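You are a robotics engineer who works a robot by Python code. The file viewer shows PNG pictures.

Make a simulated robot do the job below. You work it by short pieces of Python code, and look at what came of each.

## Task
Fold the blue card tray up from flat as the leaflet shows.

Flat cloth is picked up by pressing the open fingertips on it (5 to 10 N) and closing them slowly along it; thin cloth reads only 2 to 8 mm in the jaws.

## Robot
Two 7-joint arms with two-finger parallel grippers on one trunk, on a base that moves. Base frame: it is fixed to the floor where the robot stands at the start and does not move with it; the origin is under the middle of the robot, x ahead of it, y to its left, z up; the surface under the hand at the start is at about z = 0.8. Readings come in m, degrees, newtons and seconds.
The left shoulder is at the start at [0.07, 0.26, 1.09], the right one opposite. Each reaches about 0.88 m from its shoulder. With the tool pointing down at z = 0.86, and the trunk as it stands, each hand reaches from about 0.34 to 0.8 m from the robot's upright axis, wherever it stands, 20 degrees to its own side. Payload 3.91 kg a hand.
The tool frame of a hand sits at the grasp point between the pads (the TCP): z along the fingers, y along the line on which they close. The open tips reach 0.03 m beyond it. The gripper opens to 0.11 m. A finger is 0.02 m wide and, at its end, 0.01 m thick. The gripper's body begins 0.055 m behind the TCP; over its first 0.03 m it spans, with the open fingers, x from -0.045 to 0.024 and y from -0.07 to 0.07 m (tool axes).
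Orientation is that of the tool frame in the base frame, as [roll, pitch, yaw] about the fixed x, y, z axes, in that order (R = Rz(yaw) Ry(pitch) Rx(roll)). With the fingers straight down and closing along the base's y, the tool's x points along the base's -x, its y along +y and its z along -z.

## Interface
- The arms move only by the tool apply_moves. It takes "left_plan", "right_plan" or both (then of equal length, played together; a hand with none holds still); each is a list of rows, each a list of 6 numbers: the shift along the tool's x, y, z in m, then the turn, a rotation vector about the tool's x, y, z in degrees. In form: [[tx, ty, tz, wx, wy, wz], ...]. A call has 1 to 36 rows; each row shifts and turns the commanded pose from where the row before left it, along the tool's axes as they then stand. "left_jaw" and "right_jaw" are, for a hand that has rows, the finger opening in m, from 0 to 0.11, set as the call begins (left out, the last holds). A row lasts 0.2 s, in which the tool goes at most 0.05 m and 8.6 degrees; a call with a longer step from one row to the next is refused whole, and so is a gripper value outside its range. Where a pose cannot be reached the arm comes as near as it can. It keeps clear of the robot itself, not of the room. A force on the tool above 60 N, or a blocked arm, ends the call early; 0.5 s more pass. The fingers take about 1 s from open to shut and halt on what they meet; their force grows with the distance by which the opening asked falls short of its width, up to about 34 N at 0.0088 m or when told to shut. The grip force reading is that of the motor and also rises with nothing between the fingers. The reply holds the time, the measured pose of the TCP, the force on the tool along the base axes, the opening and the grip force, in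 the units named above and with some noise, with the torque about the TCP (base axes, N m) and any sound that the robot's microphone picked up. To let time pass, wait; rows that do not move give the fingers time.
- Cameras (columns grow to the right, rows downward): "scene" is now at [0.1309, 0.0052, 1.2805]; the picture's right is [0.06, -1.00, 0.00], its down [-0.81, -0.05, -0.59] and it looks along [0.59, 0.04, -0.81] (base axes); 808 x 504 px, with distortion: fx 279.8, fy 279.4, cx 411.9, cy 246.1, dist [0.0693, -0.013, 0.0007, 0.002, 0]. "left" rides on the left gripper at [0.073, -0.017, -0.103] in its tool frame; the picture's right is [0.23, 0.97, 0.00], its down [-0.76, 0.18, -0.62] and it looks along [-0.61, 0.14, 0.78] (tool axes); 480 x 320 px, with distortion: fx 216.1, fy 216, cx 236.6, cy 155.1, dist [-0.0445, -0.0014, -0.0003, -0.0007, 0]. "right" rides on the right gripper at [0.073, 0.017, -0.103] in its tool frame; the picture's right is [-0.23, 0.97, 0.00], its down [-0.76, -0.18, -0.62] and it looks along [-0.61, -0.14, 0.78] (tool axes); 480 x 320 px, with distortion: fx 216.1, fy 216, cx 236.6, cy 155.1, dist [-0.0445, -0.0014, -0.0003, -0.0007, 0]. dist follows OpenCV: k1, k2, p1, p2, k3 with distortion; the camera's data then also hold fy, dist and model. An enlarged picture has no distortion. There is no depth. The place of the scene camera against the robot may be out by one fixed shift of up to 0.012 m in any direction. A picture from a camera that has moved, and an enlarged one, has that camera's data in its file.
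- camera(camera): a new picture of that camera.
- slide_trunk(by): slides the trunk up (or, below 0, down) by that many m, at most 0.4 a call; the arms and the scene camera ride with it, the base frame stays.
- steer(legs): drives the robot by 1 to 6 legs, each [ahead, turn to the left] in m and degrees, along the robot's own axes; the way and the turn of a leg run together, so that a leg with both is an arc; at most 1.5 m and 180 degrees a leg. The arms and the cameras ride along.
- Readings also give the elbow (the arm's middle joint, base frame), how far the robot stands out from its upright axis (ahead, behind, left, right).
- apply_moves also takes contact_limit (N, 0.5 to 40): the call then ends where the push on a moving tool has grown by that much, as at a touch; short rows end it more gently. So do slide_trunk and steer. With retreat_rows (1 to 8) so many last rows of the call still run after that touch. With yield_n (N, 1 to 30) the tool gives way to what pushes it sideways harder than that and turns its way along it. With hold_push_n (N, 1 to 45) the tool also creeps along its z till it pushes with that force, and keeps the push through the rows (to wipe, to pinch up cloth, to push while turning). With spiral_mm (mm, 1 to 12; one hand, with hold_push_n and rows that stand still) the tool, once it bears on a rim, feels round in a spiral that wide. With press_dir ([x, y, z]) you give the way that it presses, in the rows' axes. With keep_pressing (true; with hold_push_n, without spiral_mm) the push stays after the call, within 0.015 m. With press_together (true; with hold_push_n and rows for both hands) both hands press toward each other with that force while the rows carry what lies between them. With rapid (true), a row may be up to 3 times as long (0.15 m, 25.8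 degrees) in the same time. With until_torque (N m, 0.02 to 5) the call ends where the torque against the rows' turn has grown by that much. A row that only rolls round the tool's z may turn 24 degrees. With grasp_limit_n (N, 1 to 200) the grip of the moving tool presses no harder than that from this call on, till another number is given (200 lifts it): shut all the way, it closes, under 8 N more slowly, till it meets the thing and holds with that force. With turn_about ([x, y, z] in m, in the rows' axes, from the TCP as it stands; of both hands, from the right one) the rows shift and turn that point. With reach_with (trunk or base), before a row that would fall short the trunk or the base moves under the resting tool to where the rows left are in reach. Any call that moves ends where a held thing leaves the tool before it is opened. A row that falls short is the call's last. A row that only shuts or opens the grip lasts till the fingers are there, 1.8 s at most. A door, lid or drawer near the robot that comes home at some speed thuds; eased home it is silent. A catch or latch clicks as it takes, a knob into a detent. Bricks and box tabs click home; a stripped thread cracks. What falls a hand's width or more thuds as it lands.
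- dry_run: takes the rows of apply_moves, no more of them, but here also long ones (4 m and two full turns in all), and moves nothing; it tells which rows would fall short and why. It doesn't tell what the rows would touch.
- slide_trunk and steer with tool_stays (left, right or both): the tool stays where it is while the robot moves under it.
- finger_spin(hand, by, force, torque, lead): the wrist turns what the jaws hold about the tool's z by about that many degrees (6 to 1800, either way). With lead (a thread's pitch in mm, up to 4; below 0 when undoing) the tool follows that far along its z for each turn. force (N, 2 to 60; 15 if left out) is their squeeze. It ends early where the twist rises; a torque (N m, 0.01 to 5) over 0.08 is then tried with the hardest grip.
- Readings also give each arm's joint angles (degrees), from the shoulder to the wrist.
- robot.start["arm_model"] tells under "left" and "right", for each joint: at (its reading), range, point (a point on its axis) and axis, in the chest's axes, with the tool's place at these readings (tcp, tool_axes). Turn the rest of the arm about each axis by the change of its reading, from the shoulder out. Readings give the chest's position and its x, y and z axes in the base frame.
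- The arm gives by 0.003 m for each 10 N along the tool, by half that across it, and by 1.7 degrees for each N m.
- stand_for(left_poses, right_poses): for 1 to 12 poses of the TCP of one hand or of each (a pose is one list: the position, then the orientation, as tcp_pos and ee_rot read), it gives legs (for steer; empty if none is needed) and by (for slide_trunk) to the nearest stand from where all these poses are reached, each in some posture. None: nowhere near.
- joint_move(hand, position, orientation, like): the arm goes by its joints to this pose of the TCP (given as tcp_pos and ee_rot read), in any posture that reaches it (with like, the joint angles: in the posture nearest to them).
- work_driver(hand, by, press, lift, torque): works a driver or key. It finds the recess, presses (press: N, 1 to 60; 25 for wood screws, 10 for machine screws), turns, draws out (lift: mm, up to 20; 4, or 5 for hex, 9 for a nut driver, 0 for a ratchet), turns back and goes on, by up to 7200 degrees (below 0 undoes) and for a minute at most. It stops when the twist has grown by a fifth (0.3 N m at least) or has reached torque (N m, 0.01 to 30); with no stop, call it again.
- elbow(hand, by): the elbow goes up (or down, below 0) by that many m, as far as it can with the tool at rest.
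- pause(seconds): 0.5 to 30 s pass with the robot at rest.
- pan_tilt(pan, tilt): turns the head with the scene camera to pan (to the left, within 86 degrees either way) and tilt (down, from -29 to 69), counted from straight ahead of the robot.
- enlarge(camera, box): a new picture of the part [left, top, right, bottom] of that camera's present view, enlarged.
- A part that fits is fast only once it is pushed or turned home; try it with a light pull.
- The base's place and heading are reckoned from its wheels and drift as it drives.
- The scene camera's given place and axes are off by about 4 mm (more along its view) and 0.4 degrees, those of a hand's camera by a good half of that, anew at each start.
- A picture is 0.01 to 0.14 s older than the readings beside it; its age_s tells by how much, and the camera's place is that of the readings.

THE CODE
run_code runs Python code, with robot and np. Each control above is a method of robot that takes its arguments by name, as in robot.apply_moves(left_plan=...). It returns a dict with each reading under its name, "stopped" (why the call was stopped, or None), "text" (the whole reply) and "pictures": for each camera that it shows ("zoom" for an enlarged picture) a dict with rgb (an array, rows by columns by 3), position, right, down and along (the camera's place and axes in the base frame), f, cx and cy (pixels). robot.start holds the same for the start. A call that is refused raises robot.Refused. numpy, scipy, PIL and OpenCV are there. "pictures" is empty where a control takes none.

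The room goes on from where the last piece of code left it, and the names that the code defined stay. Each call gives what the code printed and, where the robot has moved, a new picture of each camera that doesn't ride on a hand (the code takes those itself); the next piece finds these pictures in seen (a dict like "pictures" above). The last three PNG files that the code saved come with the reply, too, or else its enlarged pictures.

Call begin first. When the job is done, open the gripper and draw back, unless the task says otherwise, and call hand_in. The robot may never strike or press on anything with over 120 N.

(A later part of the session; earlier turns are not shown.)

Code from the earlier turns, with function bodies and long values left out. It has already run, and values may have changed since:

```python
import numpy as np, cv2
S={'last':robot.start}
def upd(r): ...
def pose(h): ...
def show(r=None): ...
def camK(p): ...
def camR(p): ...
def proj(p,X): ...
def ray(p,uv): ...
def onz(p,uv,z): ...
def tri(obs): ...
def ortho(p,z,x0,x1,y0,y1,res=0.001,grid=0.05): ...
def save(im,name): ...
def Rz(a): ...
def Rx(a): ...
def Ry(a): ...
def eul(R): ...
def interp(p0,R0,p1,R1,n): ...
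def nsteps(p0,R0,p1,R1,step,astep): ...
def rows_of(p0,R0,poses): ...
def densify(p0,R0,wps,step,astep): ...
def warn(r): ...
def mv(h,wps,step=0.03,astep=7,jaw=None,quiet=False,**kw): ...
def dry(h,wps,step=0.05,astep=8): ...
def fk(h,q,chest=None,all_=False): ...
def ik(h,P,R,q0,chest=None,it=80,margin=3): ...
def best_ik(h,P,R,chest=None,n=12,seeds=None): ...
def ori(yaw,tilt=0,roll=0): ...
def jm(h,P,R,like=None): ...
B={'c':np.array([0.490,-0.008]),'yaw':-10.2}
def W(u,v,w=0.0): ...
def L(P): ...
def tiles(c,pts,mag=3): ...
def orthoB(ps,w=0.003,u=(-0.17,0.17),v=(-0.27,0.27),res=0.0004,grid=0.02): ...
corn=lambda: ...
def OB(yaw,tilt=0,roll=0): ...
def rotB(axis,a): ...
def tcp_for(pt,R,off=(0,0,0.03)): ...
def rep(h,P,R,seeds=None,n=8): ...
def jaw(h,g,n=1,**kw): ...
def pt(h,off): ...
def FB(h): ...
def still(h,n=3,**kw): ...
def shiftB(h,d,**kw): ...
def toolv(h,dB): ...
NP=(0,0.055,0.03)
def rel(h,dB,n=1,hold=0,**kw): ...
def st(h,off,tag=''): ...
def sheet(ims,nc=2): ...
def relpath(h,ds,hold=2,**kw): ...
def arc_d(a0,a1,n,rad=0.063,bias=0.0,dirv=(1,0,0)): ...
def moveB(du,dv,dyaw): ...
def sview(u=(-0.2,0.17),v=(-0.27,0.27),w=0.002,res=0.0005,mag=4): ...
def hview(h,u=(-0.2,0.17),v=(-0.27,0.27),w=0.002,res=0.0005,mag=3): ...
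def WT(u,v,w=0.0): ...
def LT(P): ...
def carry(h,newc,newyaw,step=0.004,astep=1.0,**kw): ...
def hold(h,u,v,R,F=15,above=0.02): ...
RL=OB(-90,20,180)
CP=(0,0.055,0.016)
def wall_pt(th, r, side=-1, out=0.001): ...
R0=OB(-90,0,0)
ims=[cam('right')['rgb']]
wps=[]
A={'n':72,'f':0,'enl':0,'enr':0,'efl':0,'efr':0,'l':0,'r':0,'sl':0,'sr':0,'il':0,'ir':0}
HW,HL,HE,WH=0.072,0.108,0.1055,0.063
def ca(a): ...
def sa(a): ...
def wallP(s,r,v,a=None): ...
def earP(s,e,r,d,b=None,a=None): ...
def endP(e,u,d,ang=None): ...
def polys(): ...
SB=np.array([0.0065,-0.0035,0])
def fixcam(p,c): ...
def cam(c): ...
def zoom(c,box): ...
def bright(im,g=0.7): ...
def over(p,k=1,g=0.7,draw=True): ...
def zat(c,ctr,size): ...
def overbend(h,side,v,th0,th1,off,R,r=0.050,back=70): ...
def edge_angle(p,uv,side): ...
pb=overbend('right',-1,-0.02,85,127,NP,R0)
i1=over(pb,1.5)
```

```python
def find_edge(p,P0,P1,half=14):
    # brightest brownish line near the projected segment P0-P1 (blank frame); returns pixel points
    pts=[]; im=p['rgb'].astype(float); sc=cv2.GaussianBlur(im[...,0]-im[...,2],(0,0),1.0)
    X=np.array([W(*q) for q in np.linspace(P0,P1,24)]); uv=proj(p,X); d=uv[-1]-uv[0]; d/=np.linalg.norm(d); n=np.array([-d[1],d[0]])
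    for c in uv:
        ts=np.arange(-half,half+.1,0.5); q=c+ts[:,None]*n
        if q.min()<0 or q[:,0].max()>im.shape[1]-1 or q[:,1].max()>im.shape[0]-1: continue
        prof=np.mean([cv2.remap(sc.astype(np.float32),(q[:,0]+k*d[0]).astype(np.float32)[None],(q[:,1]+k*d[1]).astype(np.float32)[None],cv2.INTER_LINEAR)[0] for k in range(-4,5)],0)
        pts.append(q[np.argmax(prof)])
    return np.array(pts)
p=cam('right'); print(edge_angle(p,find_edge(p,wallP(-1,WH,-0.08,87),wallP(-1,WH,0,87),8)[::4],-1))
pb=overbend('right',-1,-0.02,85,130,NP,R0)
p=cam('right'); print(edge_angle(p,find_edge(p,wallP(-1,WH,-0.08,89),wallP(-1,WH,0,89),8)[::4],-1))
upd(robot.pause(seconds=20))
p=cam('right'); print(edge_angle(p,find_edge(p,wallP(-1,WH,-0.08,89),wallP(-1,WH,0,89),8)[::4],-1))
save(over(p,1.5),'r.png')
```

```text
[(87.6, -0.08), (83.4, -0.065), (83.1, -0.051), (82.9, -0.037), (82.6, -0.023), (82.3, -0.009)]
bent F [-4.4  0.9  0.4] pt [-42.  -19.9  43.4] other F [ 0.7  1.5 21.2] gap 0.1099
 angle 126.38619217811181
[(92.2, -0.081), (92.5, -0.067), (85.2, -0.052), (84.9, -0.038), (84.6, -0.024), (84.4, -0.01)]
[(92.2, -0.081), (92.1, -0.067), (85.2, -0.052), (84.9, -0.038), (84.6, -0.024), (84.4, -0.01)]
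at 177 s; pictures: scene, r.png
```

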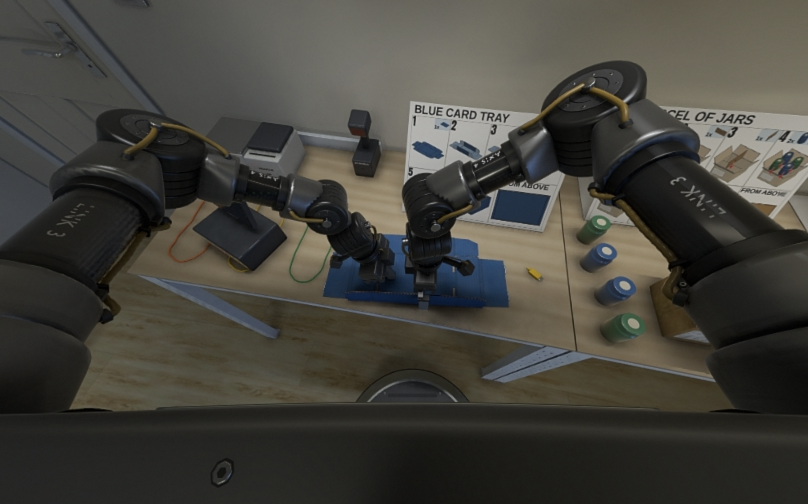

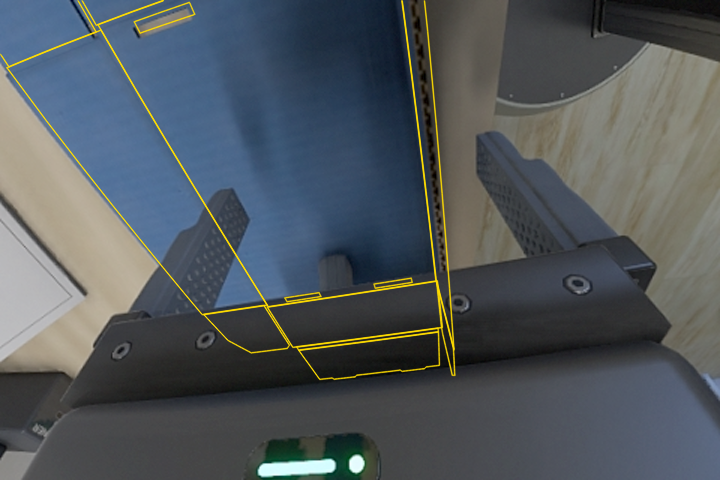

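```python
A['n']=91.5
shiftB('right',(0,0,0.05)); shiftB('right',(0.08,-0.06,0.03))
shiftB('left',(0,0,0.075))
jaw('left',0.04)
PG=W(-0.071,0.065,0.048)
mv('left',[(PG+[0,0,0.06],RL)])
mv('left',[(PG,RL)],step=0.01,contact_limit=4)
save(over(cam('left'),1.5),'l.png')
RF=rotB('y',35)@OB(-90,0,0); FT=(0,-0.04,0.03)
PF=tcp_for(W(0.122,-0.03,0.008),RF,FT)
q=rep('right',PF,RF); dry('right',[(PF+[0,0,0.08],RF),(PF,RF)])
```

```text
right [0.398, -0.0312, 0.9284] [-179.8, -0.3, -93.9] F [-0.3, -0.4, 0.4] gap 0.1099 stop None
right [0.4737, -0.0958, 0.957] [-179.9, -0.3, -93.9] F [-0.1, 0.6, 0.2] gap 0.1099 stop None
left [0.4382, 0.0616, 0.9019] [180.0, 19.9, 86.0] F [-0.2, 0.4, 0.3] gap 0.0001 stop None
left [0.3653, 0.0576, 0.9077] [180.0, 20.2, 86.5] F [-0.4, 0.6, 0.1] gap 0.0398 stop None
left [0.3681, 0.0561, 0.8472] [179.8, 20.1, 86.2] F [0.4, 0.3, 0.2] gap 0.0398 stop None
right none
right hand would fall short: row 1, 2 (row 1: joint 3 at its end (1 is at the shoulder); short by 0.008 m and 4.0 degrees; another posture of the arm reaches the last pose; with reach_with the robot looks for a place from which the rows are in reach)
at 185 s; pictures: scene, l.png
```

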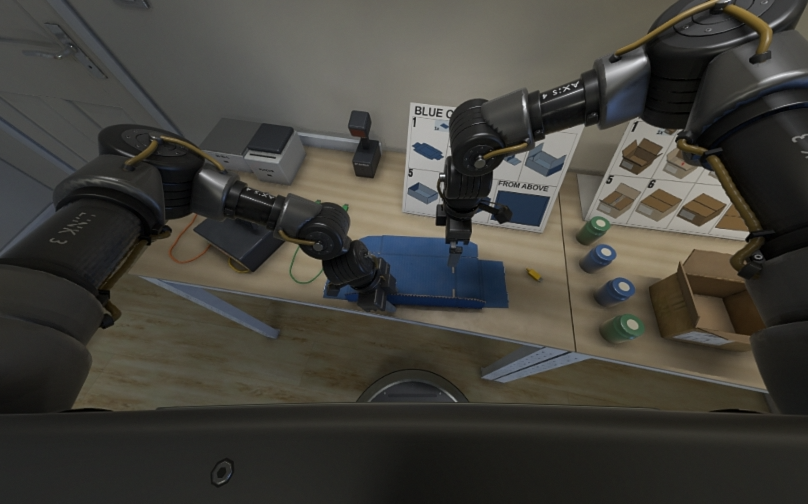

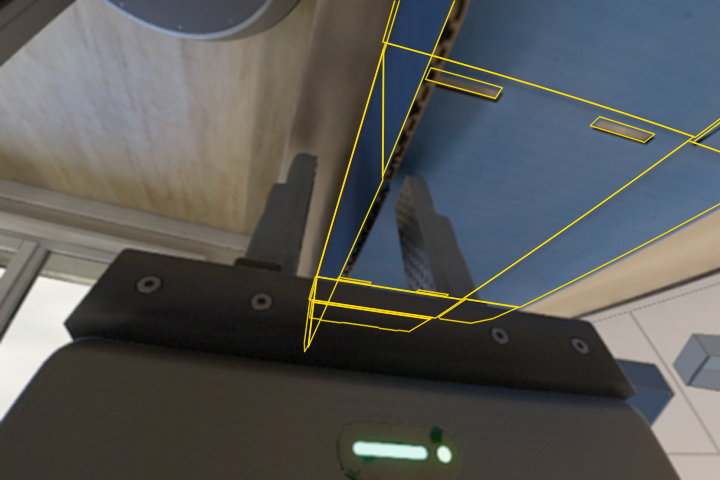

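```python
sd=[S['last']['right_joint angles'],[100,10,-140,60,-60,60,110],[60,30,-90,50,-70,40,100],[110,30,-130,70,-40,60,110]]
for t in(25,30,35):
  for lean in(0,20):
    for cz in(1.29,1.15):
        RF=rotB('y',t)@OB(90,lean,180); PF=tcp_for(W(0.122,-0.03,0.008),RF,FT)
        b=best_ik('right',PF,RF,[0,0,cz],n=8,seeds=sd)
        print(t,lean,cz,None if b is None else (round(b[0]),b[1].round()))
```

```text
25 0 1.29 (8, array([  80.,  -15., -139.,   35.,  -65.,   52.,   59.]))
25 0 1.15 (16, array([  99.,   -7., -129.,   61.,  -67.,   51.,   70.]))
25 20 1.29 (26, array([  80.,    6., -121.,   58.,  -50.,   38.,   69.]))
25 20 1.15 (28, array([  94.,   12., -114.,   75.,  -56.,   39.,   77.]))
30 0 1.29 (8, array([  58.,  -14.,   16.,   11.,  -61., -107.,  -13.]))
30 0 1.15 (11, array([  97.,  -12., -136.,   48.,  -73.,   63.,   59.]))
30 20 1.29 (24, array([  77.,    1., -119.,   44.,  -60.,   47.,   59.]))
30 20 1.15 (26, array([  94.,    9., -116.,   68.,  -58.,   48.,   75.]))
35 0 1.29 None
35 0 1.15 None
35 20 1.29 (15, array([  76.,   -6., -132.,   32.,  -58.,   64.,   58.]))
35 20 1.15 (25, array([  94.,    6., -121.,   61.,  -59.,   57.,   72.]))
at 185 s; pictures: none, as the robot has not moved
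```

```python
r=jaw('left',0.0,grasp_limit_n=20); still('left'); show()
pG,RG=pose('left')
def about(p,R,ctr,axis,a):
    M=rotB(axis,a); return W(*ctr)+M@(p-W(*ctr)),M@R
wps=[about(pG+[0,0,0.001],RG,(-HW,0,0),'y',-a) for a in(3,6,9,12)]
mv('left',wps,step=0.005,astep=2); still('left'); st('left',(0,0,0))
save(over(zat('scene',(0,0,0.02),0.55),1.5),'s.png'); save(over(cam('right'),1.5),'r.png')
```

```text
t 187.6 stopped None
  left [0.3683, 0.0563, 0.8472] [179.9, 20.1, 86.0] F [0.6, 0.7, 0.4] gap 0.0025 gf 19.7 j [74.4, 18.3, -120.5, 109.8, -38.9, -22.2, 76.0]
  right [0.474, -0.0962, 0.9554] [-179.9, -0.3, -93.9] F [0.3, 0.2, 0.7] gap 0.1099 gf 0.1 j [94.5, 10.0, -119.0, 101.6, -61.7, -1.1, 94.1]
left [0.3596, 0.0565, 0.8464] [167.1, 19.5, 81.9] F [1.2, -0.4, 0.6] gap 0.0025 stop None
 F [ 0.2  0.1 -0.4] pt [-78.7  64.3  46.4] other F [-0.2  0.5  0.2] gap 0.0025
at 191 s; pictures: scene, s.png, r.png
```

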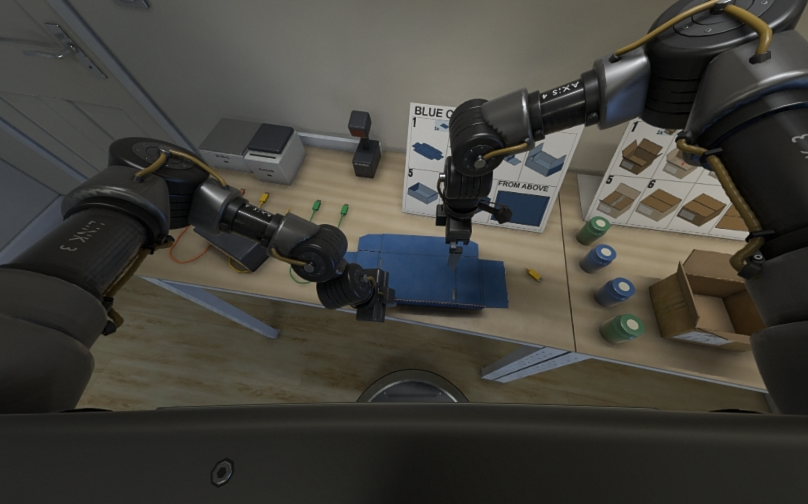

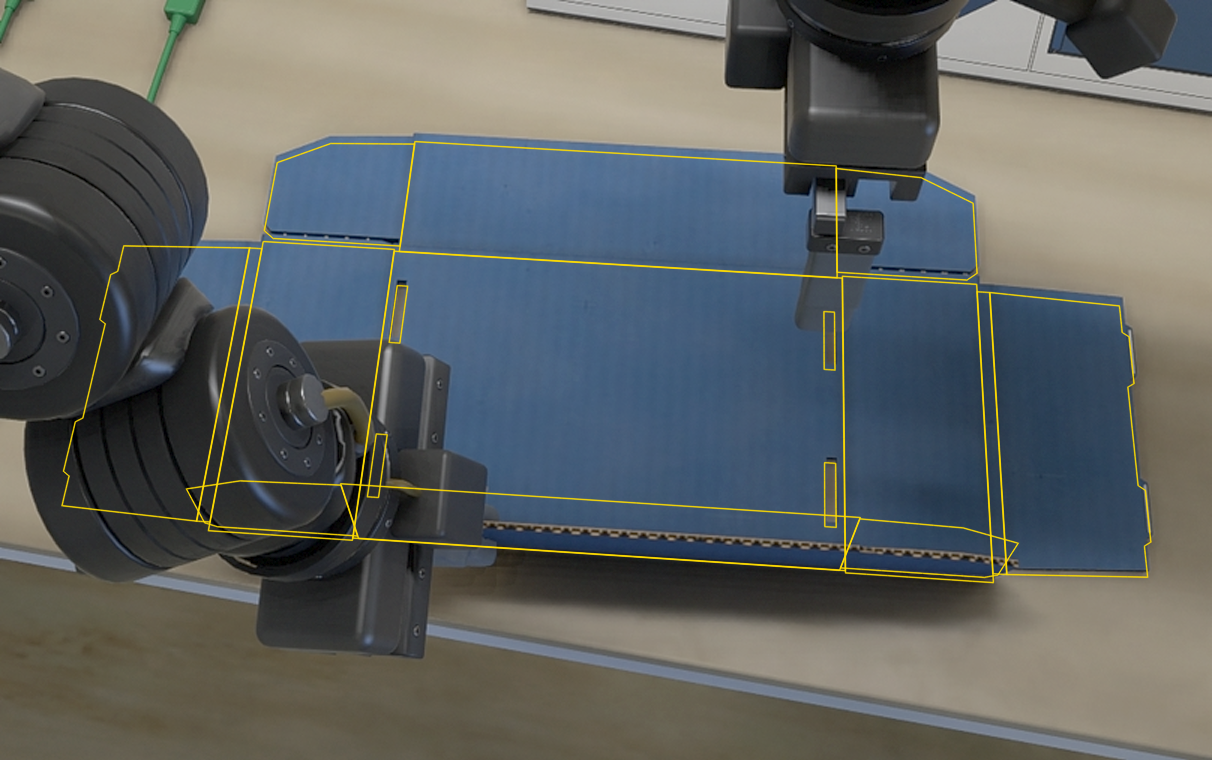

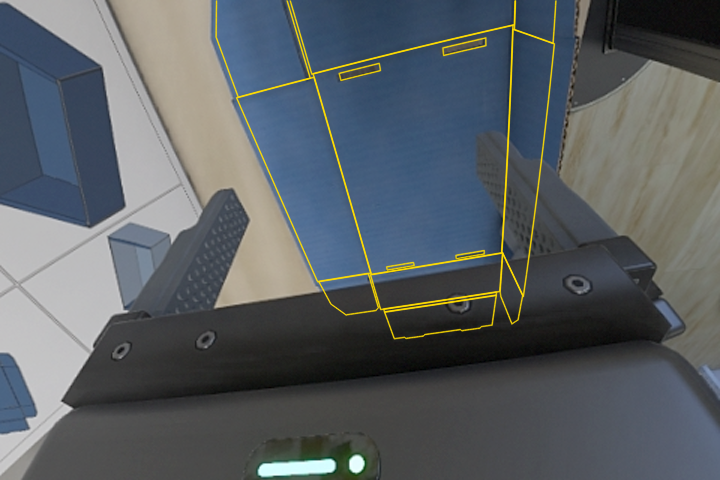

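```python
wps=[about(pG+[0,0,0.001],RG,(-HW,0,0),'y',-a) for a in(15,18,21,23)]
mv('left',wps,step=0.005,astep=2); still('left'); st('left',(0,0,0)); show()
print(LT(S['last']['left_elbow']))
pa=zat('scene',(0,0,0.02),0.55); pb=cam('right')
save(over(pa,1),'s.png'); save(over(pb,2),'r.png')
```

```text
left [0.3489, 0.0583, 0.8455] [155.6, 18.5, 77.7] F [-0.3, 0.4, 0.4] gap 0.0025 stop None
 F [ 0.5 -0.8  0.3] pt [-89.3  64.8  45.4] other F [ 0.1  0.5 -0.7] gap 0.0025
t 193.1 stopped None
  left [0.3491, 0.058, 0.8454] [155.7, 18.4, 77.7] F [0.4, -0.8, 0.3] gap 0.0025 gf 20.4 j [66.6, 20.8, -124.5, 120.4, -23.7, -57.8, 58.3]
  right [0.4742, -0.0963, 0.9558] [-179.9, -0.3, -94.0] F [0.1, 0.5, -0.7] gap 0.1099 gf 0.1 j [94.7, 10.0, -118.9, 101.7, -61.8, -1.0, 94.2]
[-0.1589  0.3562  0.3609]
at 193 s; pictures: scene, s.png, r.png
```

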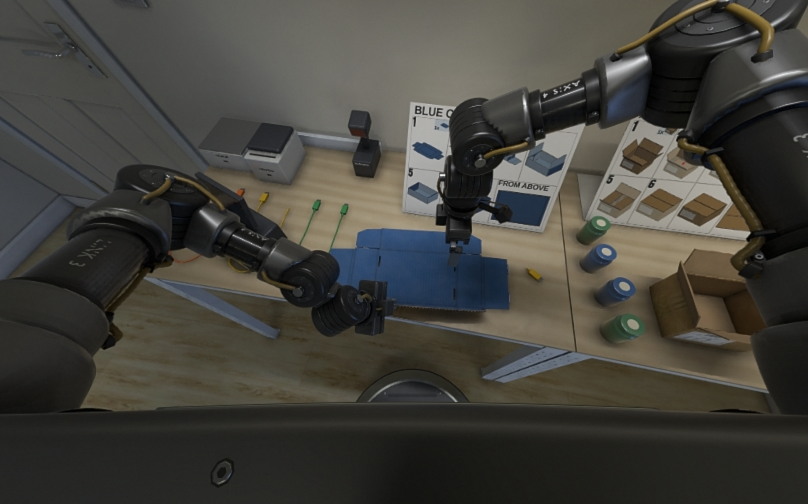

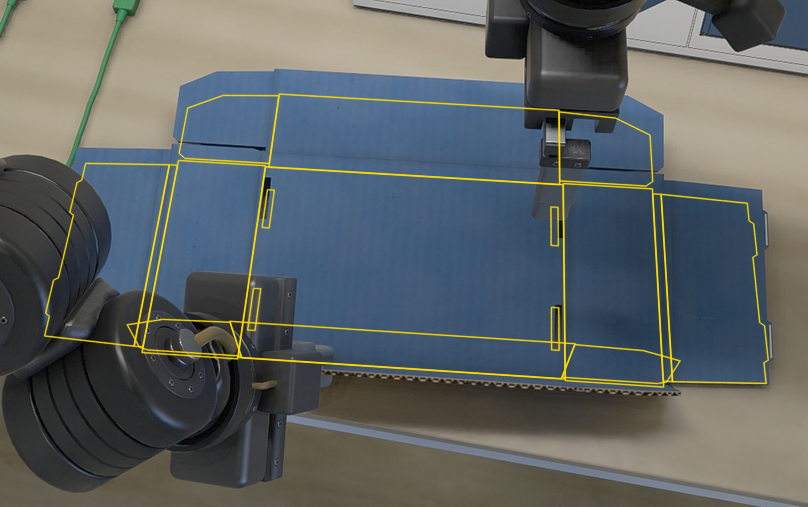

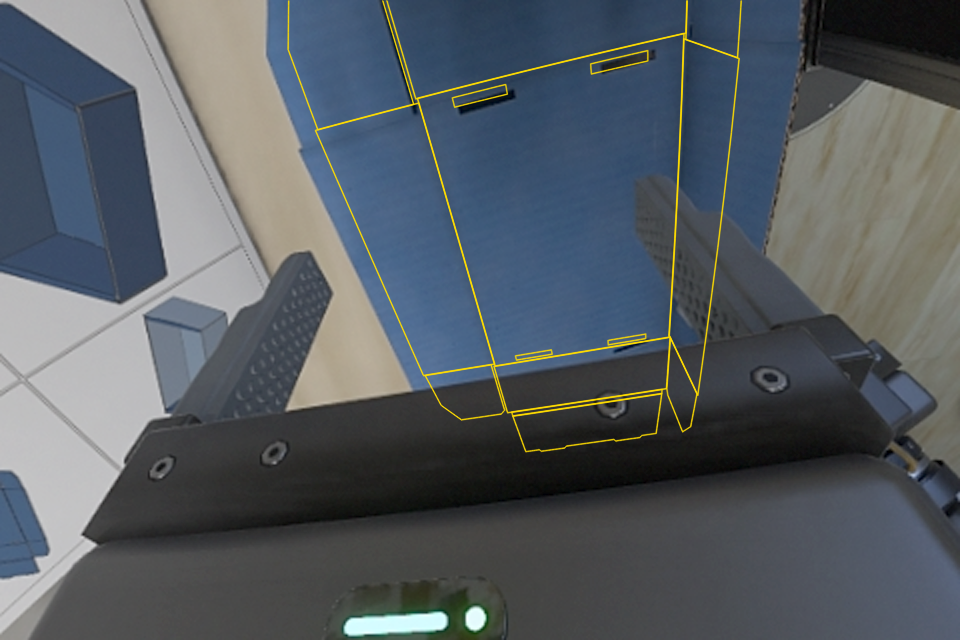

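```python
for ph in(8,10,12,14):
    c=(-0.072+0.207*ca(ph),0.207*sa(ph)+0.002)
    print(ph,np.round(c,3),proj(pa,W(c[0],HE,c[1]))[0].round(),2*proj(pb,W(c[0],-HE,c[1]))[0].round())
jaw('right',0.08)
RF=rotB('y',35)@OB(90,20,180); PF=tcp_for(W(0.122,-0.03,0.0105),RF,FT)
ax=rotB('y',35)@np.array([0,0,1.])
out=Rz(B['yaw'])@np.array([0.004,0,0])
wps=[(PF+ax*0.05+[0,0,0.03],RF),(PF+ax*0.05+out,RF)]
dry('right',wps+[(PF,RF)])
print(LT(PF+ax*0.05+out-RF[:,2]*0.19))
```

```text
8 [0.133 0.031] [275.  74.] [302. 144.]
10 [0.132 0.038] [274.  70.] [298. 148.]
12 [0.13  0.045] [272.  66.] [296. 152.]
14 [0.129 0.052] [271.  62.] [296. 156.]
every row is in reach
[ 0.1958 -0.0927  0.2437]
at 195 s; pictures: scene
```

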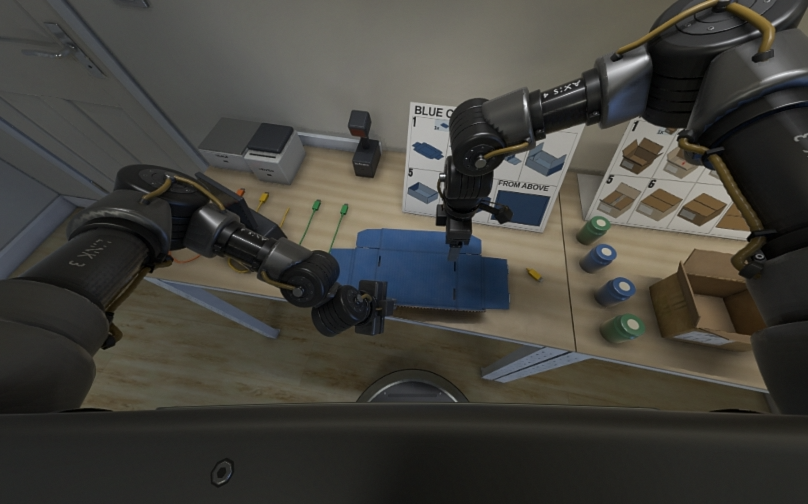

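```python
mv('right',[(PF+ax*0.04+[0,0,0.04],RF)],step=0.015,astep=4)
mv('right',[(PF+ax*0.04,RF),(PF,RF)],step=0.005,contact_limit=3)
still('right'); st('right',FT); show()
save(sheet([bright(cam('right')['rgb']),bright(zoom('right',[90,70,300,210])['rgb'])]),'r.png')
```

```text
right [0.5582, -0.0609, 0.9311] [143.5, 16.4, -105.2] F [0.4, -0.1, -1.9] gap 0.0799 stop None
right [0.5364, -0.0622, 0.8547] [143.5, 16.4, -105.7] F [-0.2, -0.6, 0.6] gap 0.0799 stop None
 F [0.3 0.4 0.3] pt [122.4 -32.4   8.9] other F [-0.   0.2  0.1] gap 0.0799
t 201.6 stopped None
  left [0.3491, 0.0581, 0.8454] [155.5, 18.5, 77.6] F [0.0, 0.2, 0.1] gap 0.0025 gf 19.8 j [67.9, 20.4, -124.1, 121.8, -26.6, -58.1, 61.7]
  right [0.5365, -0.0621, 0.8549] [143.5, 16.4, -105.7] F [0.3, 0.4, 0.3] gap 0.0799 gf 0.1 j [75.1, -5.6, -135.9, 32.5, -49.5, 65.2, 64.5]
at 202 s; pictures: scene, r.png
```

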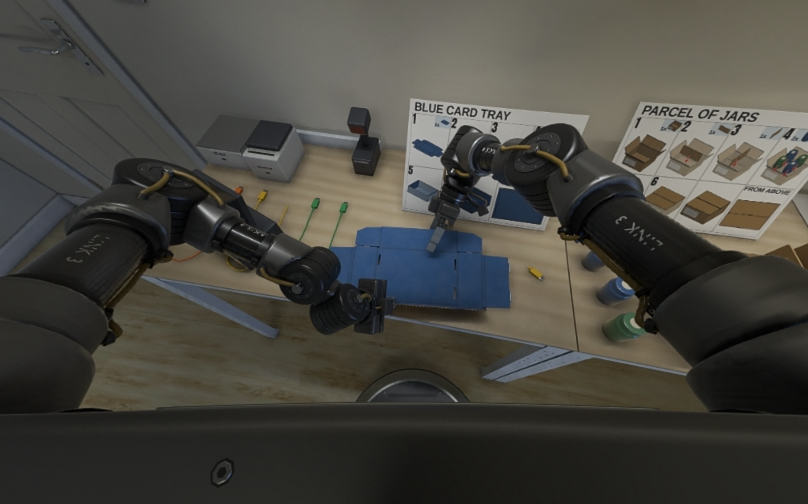

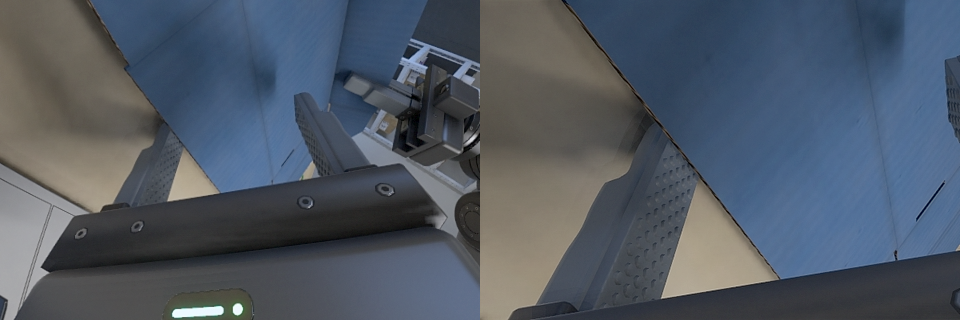

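```python
wps=[about(pG+[0,0,0.001],RG,(-HW,0,0),'y',-a) for a in(20,17,14,11)]
mv('left',wps,step=0.005,astep=2); still('left'); st('left',(0,0,0))
ims=[bright(cam('right')['rgb'])]
jaw('left',0.03,grasp_limit_n=200)
p,R=pose('left'); axl=rotB('y',-11)@np.array([0,0,1.])
mv('left',[(p+axl*0.06,R)],step=0.015)
ims.append(bright(cam('right')['rgb']))
save(sheet(ims),'r.png')
```

```text
left [0.358, 0.0561, 0.8463] [168.2, 19.5, 81.9] F [-0.9, 1.0, -0.1] gap 0.0025 stop None
 F [-0.9 -0.3  0.1] pt [-80.3  63.2  46.4] other F [ 0.6 -0.5  0.7] gap 0.0025
left [0.3471, 0.0578, 0.9077] [168.1, 19.5, 81.8] F [0.9, -0.3, -0.6] gap 0.0305 stop None
at 206 s; pictures: scene, r.png
```

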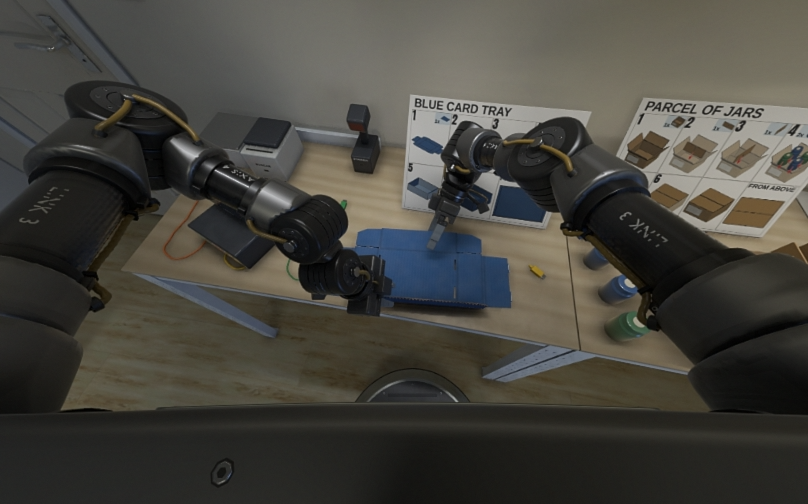

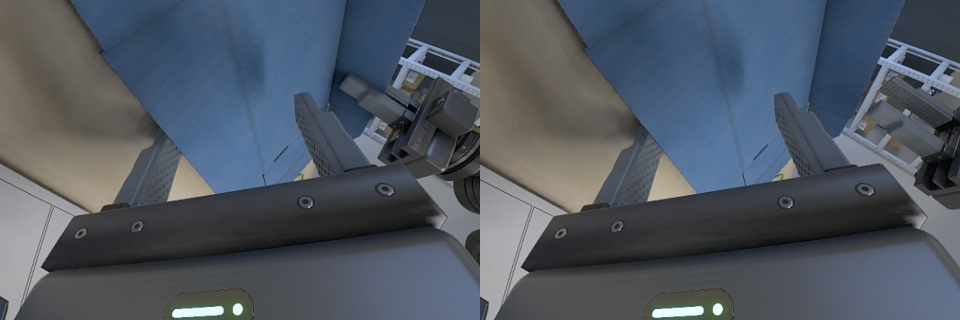

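```python
jaw('left',0.0)
P=tcp_for(W(-0.003,0.055,0.0062),RL)
mv('left',[(P+[0,0,0.075],RL),(P+[0,0,0.018],RL)],step=0.02)
rel('left',(0.003,0,-0.022),n=11,contact_limit=16); still('left'); st('left',(0,0,0.03))
still('left',5,hold_push_n=22,keep_pressing=True,press_dir=toolv('left',(0,0,-1))); st('left',(0,0,0.03),'hold')
A['f']=20
save(over(cam('right'),2),'r.png'); save(over(cam('left'),2),'l.png')
```

```text
left [0.4365, 0.0505, 0.8495] [-180.0, 20.2, 86.2] F [-0.4, 0.2, -0.3] gap 0.0 stop None
 F [-1.8  0.9  4.9] pt [-1.5 53.   7.6] other F [ 0.2  0.5 -0.4] gap 0.0
hold F [-1.5  3.2 21.4] pt [-1.1 53.7  5.8] other F [ 2.2  0.1 -1.7] gap 0.0
at 214 s; pictures: scene, r.png, l.png
```

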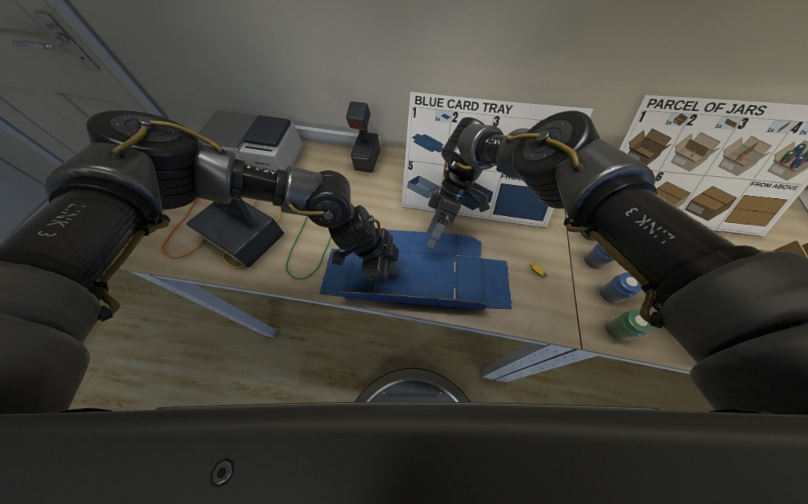

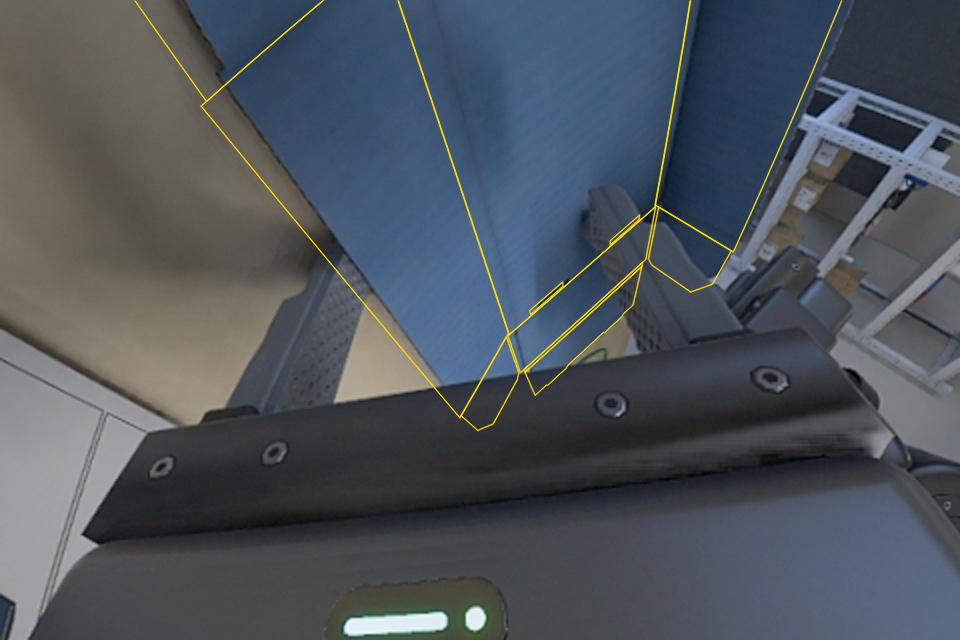

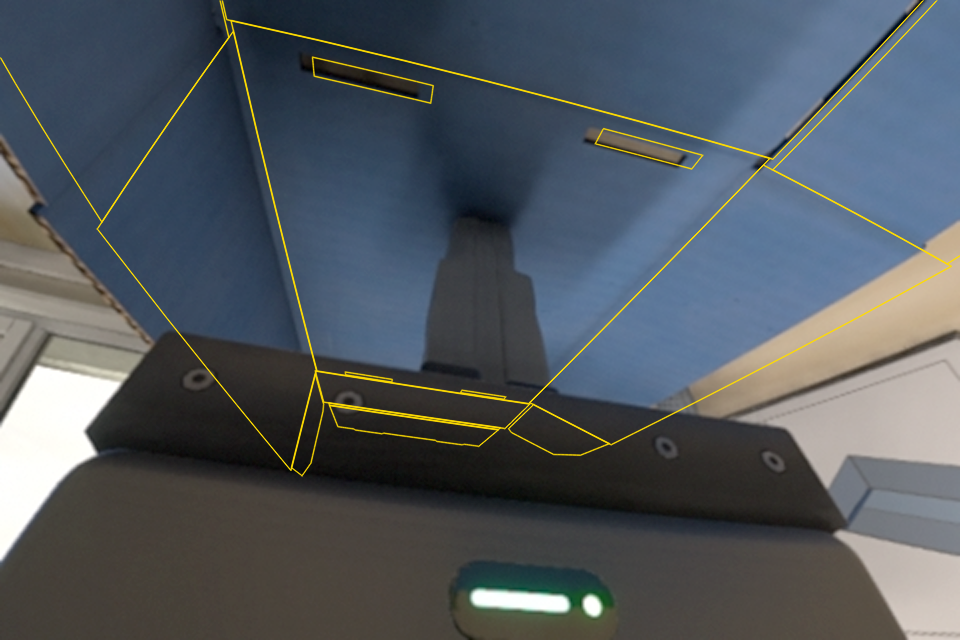

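```python
moveB(-0.0042,0,-0.4); A['n']=83
for i in range(3):
    rel('right',(-0.001,0,0),hold=3); st('right',FT)
    if FB('right')[0]>4: break
ims=[]
for a0,a1 in((13,22),(22,32),(32,42)):
    relpath('right',arc_d(a0,a1,4,bias=0.001,dirv=(-1,0,0)),hold=3); st('right',FT,'arc %d'%a1)
    ims+= [bright(zoom('right',[90,70,300,210])['rgb'])]
A['f']=42
save(sheet(ims+[over(cam('right'))]),'z.png')
```

```text
F [ 3.5  0.7 -2.4] pt [128.2 -29.3   7.7] other F [-2.8  1.9 21.6] gap 0.0805
 F [ 4.   0.4 -2.4] pt [128.  -29.4   8. ] other F [-2.9  3.2 21.7] gap 0.0808
 F [ 5.4 -0.5 -0.1] pt [125.3 -30.3   9.3] other F [-4.4  2.7 21.5] gap 0.0808
arc 22 F [ 7.  -1.1 -3.3] pt [122.8 -31.1  18.4] other F [-4.9  2.  21. ] gap 0.081
arc 32 F [ 7.6 -2.1 -0.7] pt [118.8 -31.1  28.8] other F [-4.3  2.2 21. ] gap 0.081
arc 42 F [ 5.7 -0.7  0. ] pt [109.8 -30.8  37.5] other F [-4.6  2.7 21.6] gap 0.0809
at 221 s; pictures: scene, z.png
```

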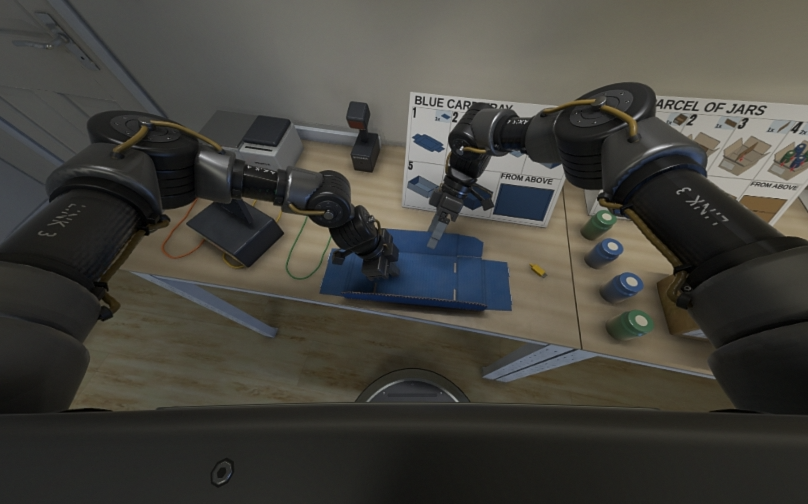

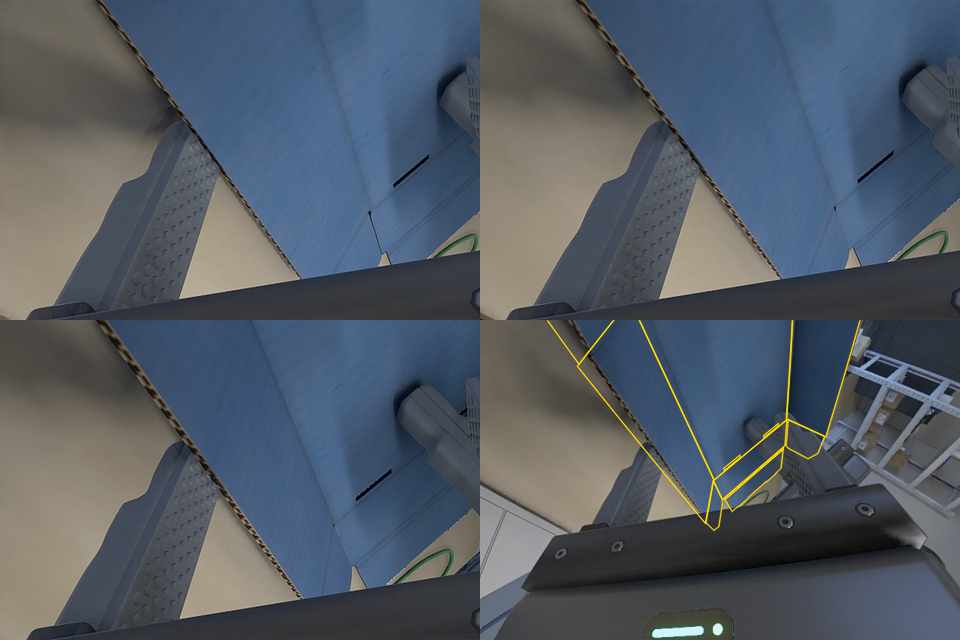

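```python
wps=[]
for th in np.linspace(55,90,7):
    tl=min(35,90-th); ln=20*(90-th)/35; R=rotB('y',tl)@OB(90,ln,180)
    u,w=wall_pt(th,0.051,1,0.0015); wps.append((tcp_for(W(u,-0.033,w),R,FT),R))
mv('right',wps); still('right'); st('right',FT,'90')
R0=OB(-90,0,0)
pb=overbend('right',1,-0.033,95,127,FT,R0)
A['f']=127; i1=over(pb,1.5); A['f']=90
save(np.hstack([i1,over(cam('right'),1.5)]),'r.png'); save(over(cam('left'),2),'l.png')
```

```text
right [0.4577, -0.0484, 0.8844] [-179.9, 0.0, -94.3] F [3.6, -0.1, 1.1] gap 0.0806 stop None
90 F [3.3 0.3 1.6] pt [ 70.6 -34.   54.4] other F [-3.9  0.8 23.3] gap 0.0806
bent F [2.  0.4 5. ] pt [ 44.6 -30.8  42.1] other F [-2.7  0.8 20.7] gap 0.0805
 angle 124.79581604127996
at 229 s; pictures: scene, r.png, l.png
```

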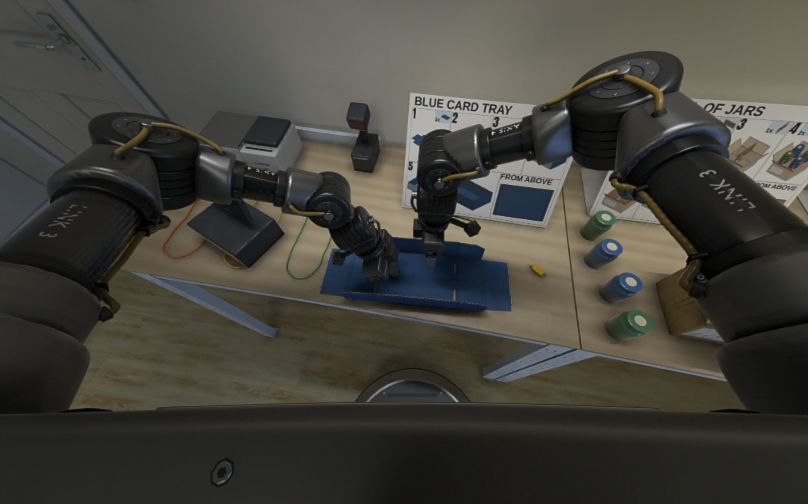

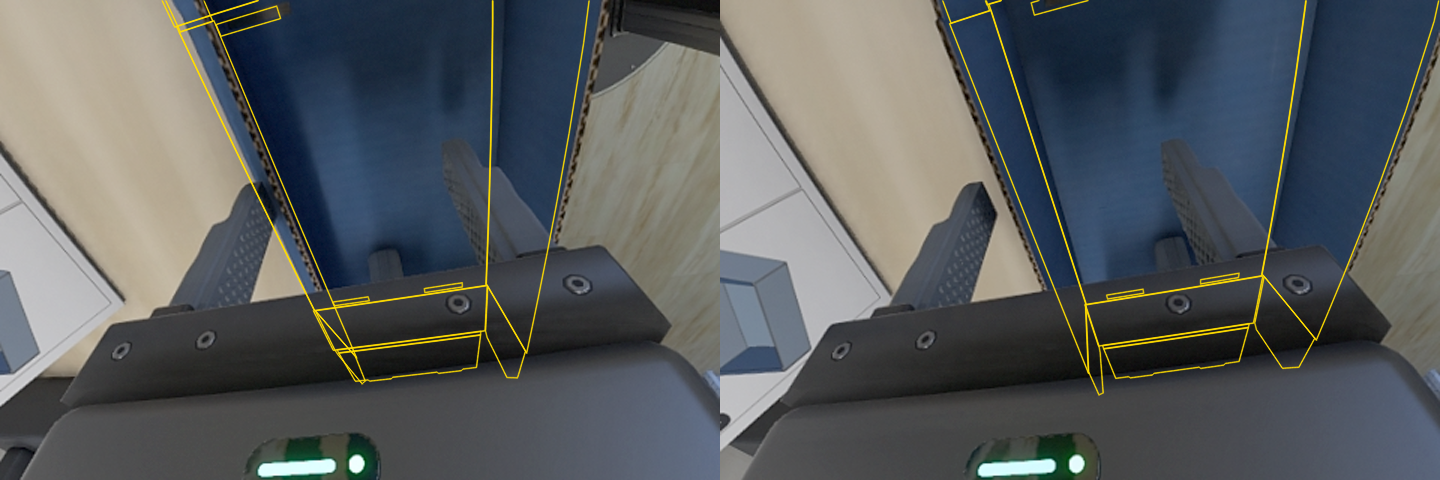

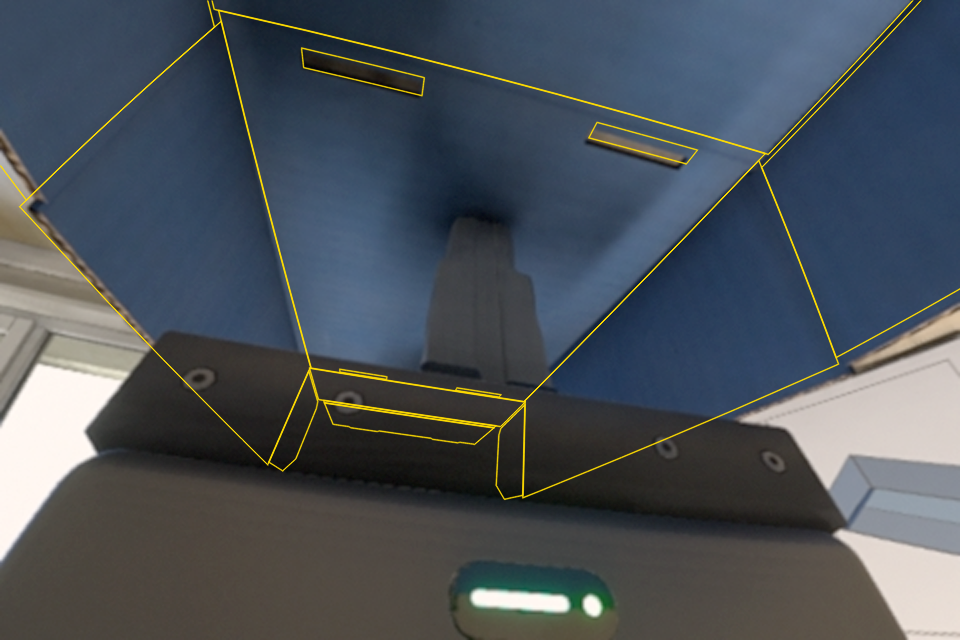

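```python
A['f']=86; A['n']=84; moveB(-0.002,-0.0005,-0.9)
shiftB('right',(0,0,0.05)); mv('right',[(W(0,-0.13,0.16),OB(-90,10,0))])
pr=cam('right'); save(over(pr,2.5),'r.png')
pa=zat('scene',(0,0,0.02),0.55); save(over(pa,1.5),'s.png')
```

```text
right [0.4791, -0.0493, 0.9263] [179.6, -0.3, -94.1] F [-0.1, 0.7, 0.3] gap 0.08 stop None
right [0.4144, -0.1415, 0.96] [179.9, -9.8, -94.9] F [0.0, 0.7, 0.4] gap 0.08 stop None
at 231 s; pictures: scene, r.png, s.png
```

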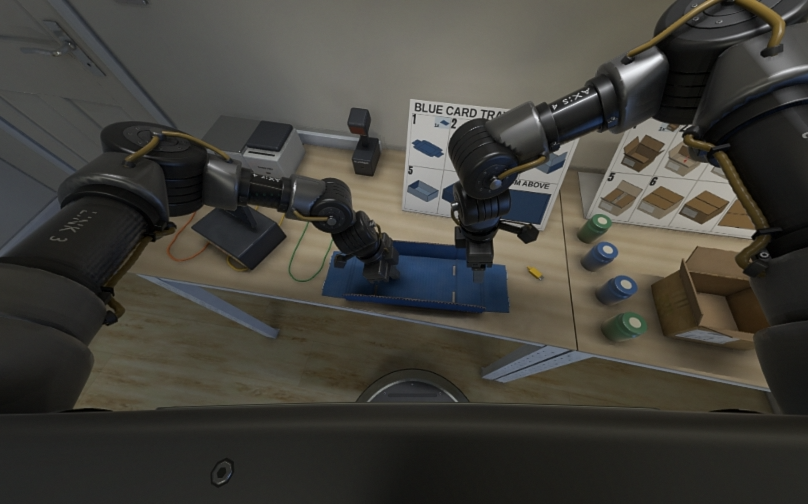

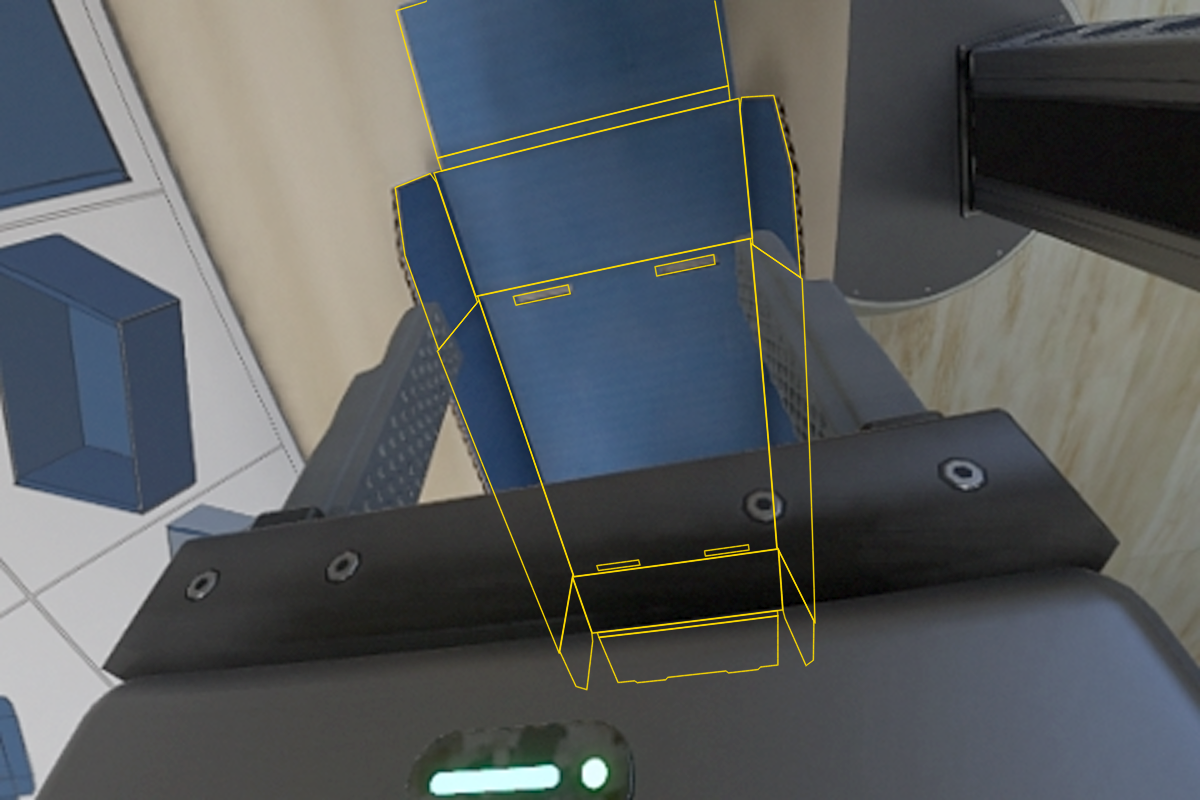

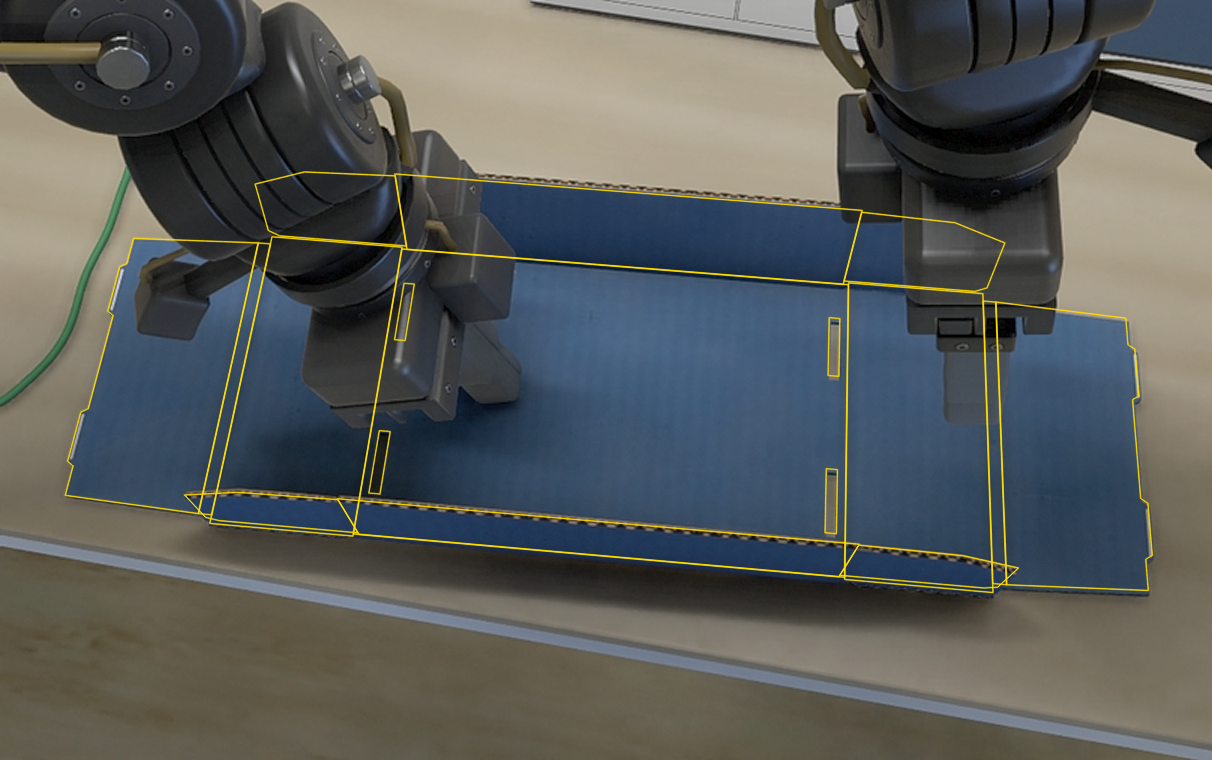

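```python
def wall_angle(h,side,v0=-0.075,v1=-0.02,guess=88,p=None):
    p=p or cam(h); im=cv2.GaussianBlur(p['rgb'].astype(np.float32),(0,0),0.7)
    bl=(im[...,2]-im[...,0])/(im.sum(2)+30)
    angs=np.arange(guess-14,guess+14,0.25); prof=[]
    for a in angs:
        X=np.array([W(*wallP(side,WH+0.001,v,a)) for v in np.linspace(v0,v1,40)]); uv=proj(p,X).astype(np.float32)
        ok=(uv[:,0]>0)&(uv[:,1]>0)&(uv[:,0]<im.shape[1]-1)&(uv[:,1]<im.shape[0]-1)
        prof.append(cv2.remap(bl,uv[ok,0][None],uv[ok,1][None],cv2.INTER_LINEAR).mean())
    prof=np.array(prof); g=np.gradient(prof)
    return float(angs[np.argmax(g)])-1.2, float(angs[np.argmin(g)])+1.2, round(g.max(),3), round(g.min(),3)
VW=-0.033
def far_pose(th,r=0.052): 
    u,w=wall_pt(th,r,1,0.0015); return (tcp_for(W(u,VW,w),R0,FT),R0)
R0=OB(-90,0,0)
p,R=far_pose(70); mv('right',[(p+[0,0,0.06],R),(p,R)]); still('right')
print('rest',wall_angle('right',1))
for th in(105,120,128):
    pb=overbend('right',1,VW,85,th,FT,R0); print(th,'bent',wall_angle('right',1,guess=th,p=pb),'rest',wall_angle('right',1))
save(over(cam('right'),2),'r.png')
```

```text
right [0.4769, -0.0522, 0.8776] [179.7, -0.3, -95.2] F [0.4, 0.1, 0.2] gap 0.08 stop None
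rest (84.55, 84.45, np.float32(0.046), np.float32(-0.014))
bent F [1.8 1.1 1.4] pt [ 59.  -31.2  51. ] other F [-3.5 -0.1 22.5] gap 0.0803
 angle 105.60992104595023
105 bent (105.8, 115.7, np.float32(0.055), np.float32(-0.026)) rest (85.3, 85.2, np.float32(0.045), np.float32(-0.013))
bent F [3.  1.2 2.9] pt [ 48.  -33.3  47.5] other F [-3.1  0.5 22.2] gap 0.0805
 angle 118.38720352182618
120 bent (117.8, 117.45, np.float32(0.068), np.float32(-0.038)) rest (88.55, 88.45, np.float32(0.048), np.float32(-0.015))
bent F [ 1.7 -0.4  4.7] pt [ 41.9 -34.4  40.8] other F [-3.3 -0.1 22.8] gap 0.0803
 angle 128.1574455949215
128 bent (128.3, 127.7, np.float32(0.059), np.float32(-0.039)) rest (93.05, 92.95, np.float32(0.053), np.float32(-0.014))
at 249 s; pictures: scene, r.png
```

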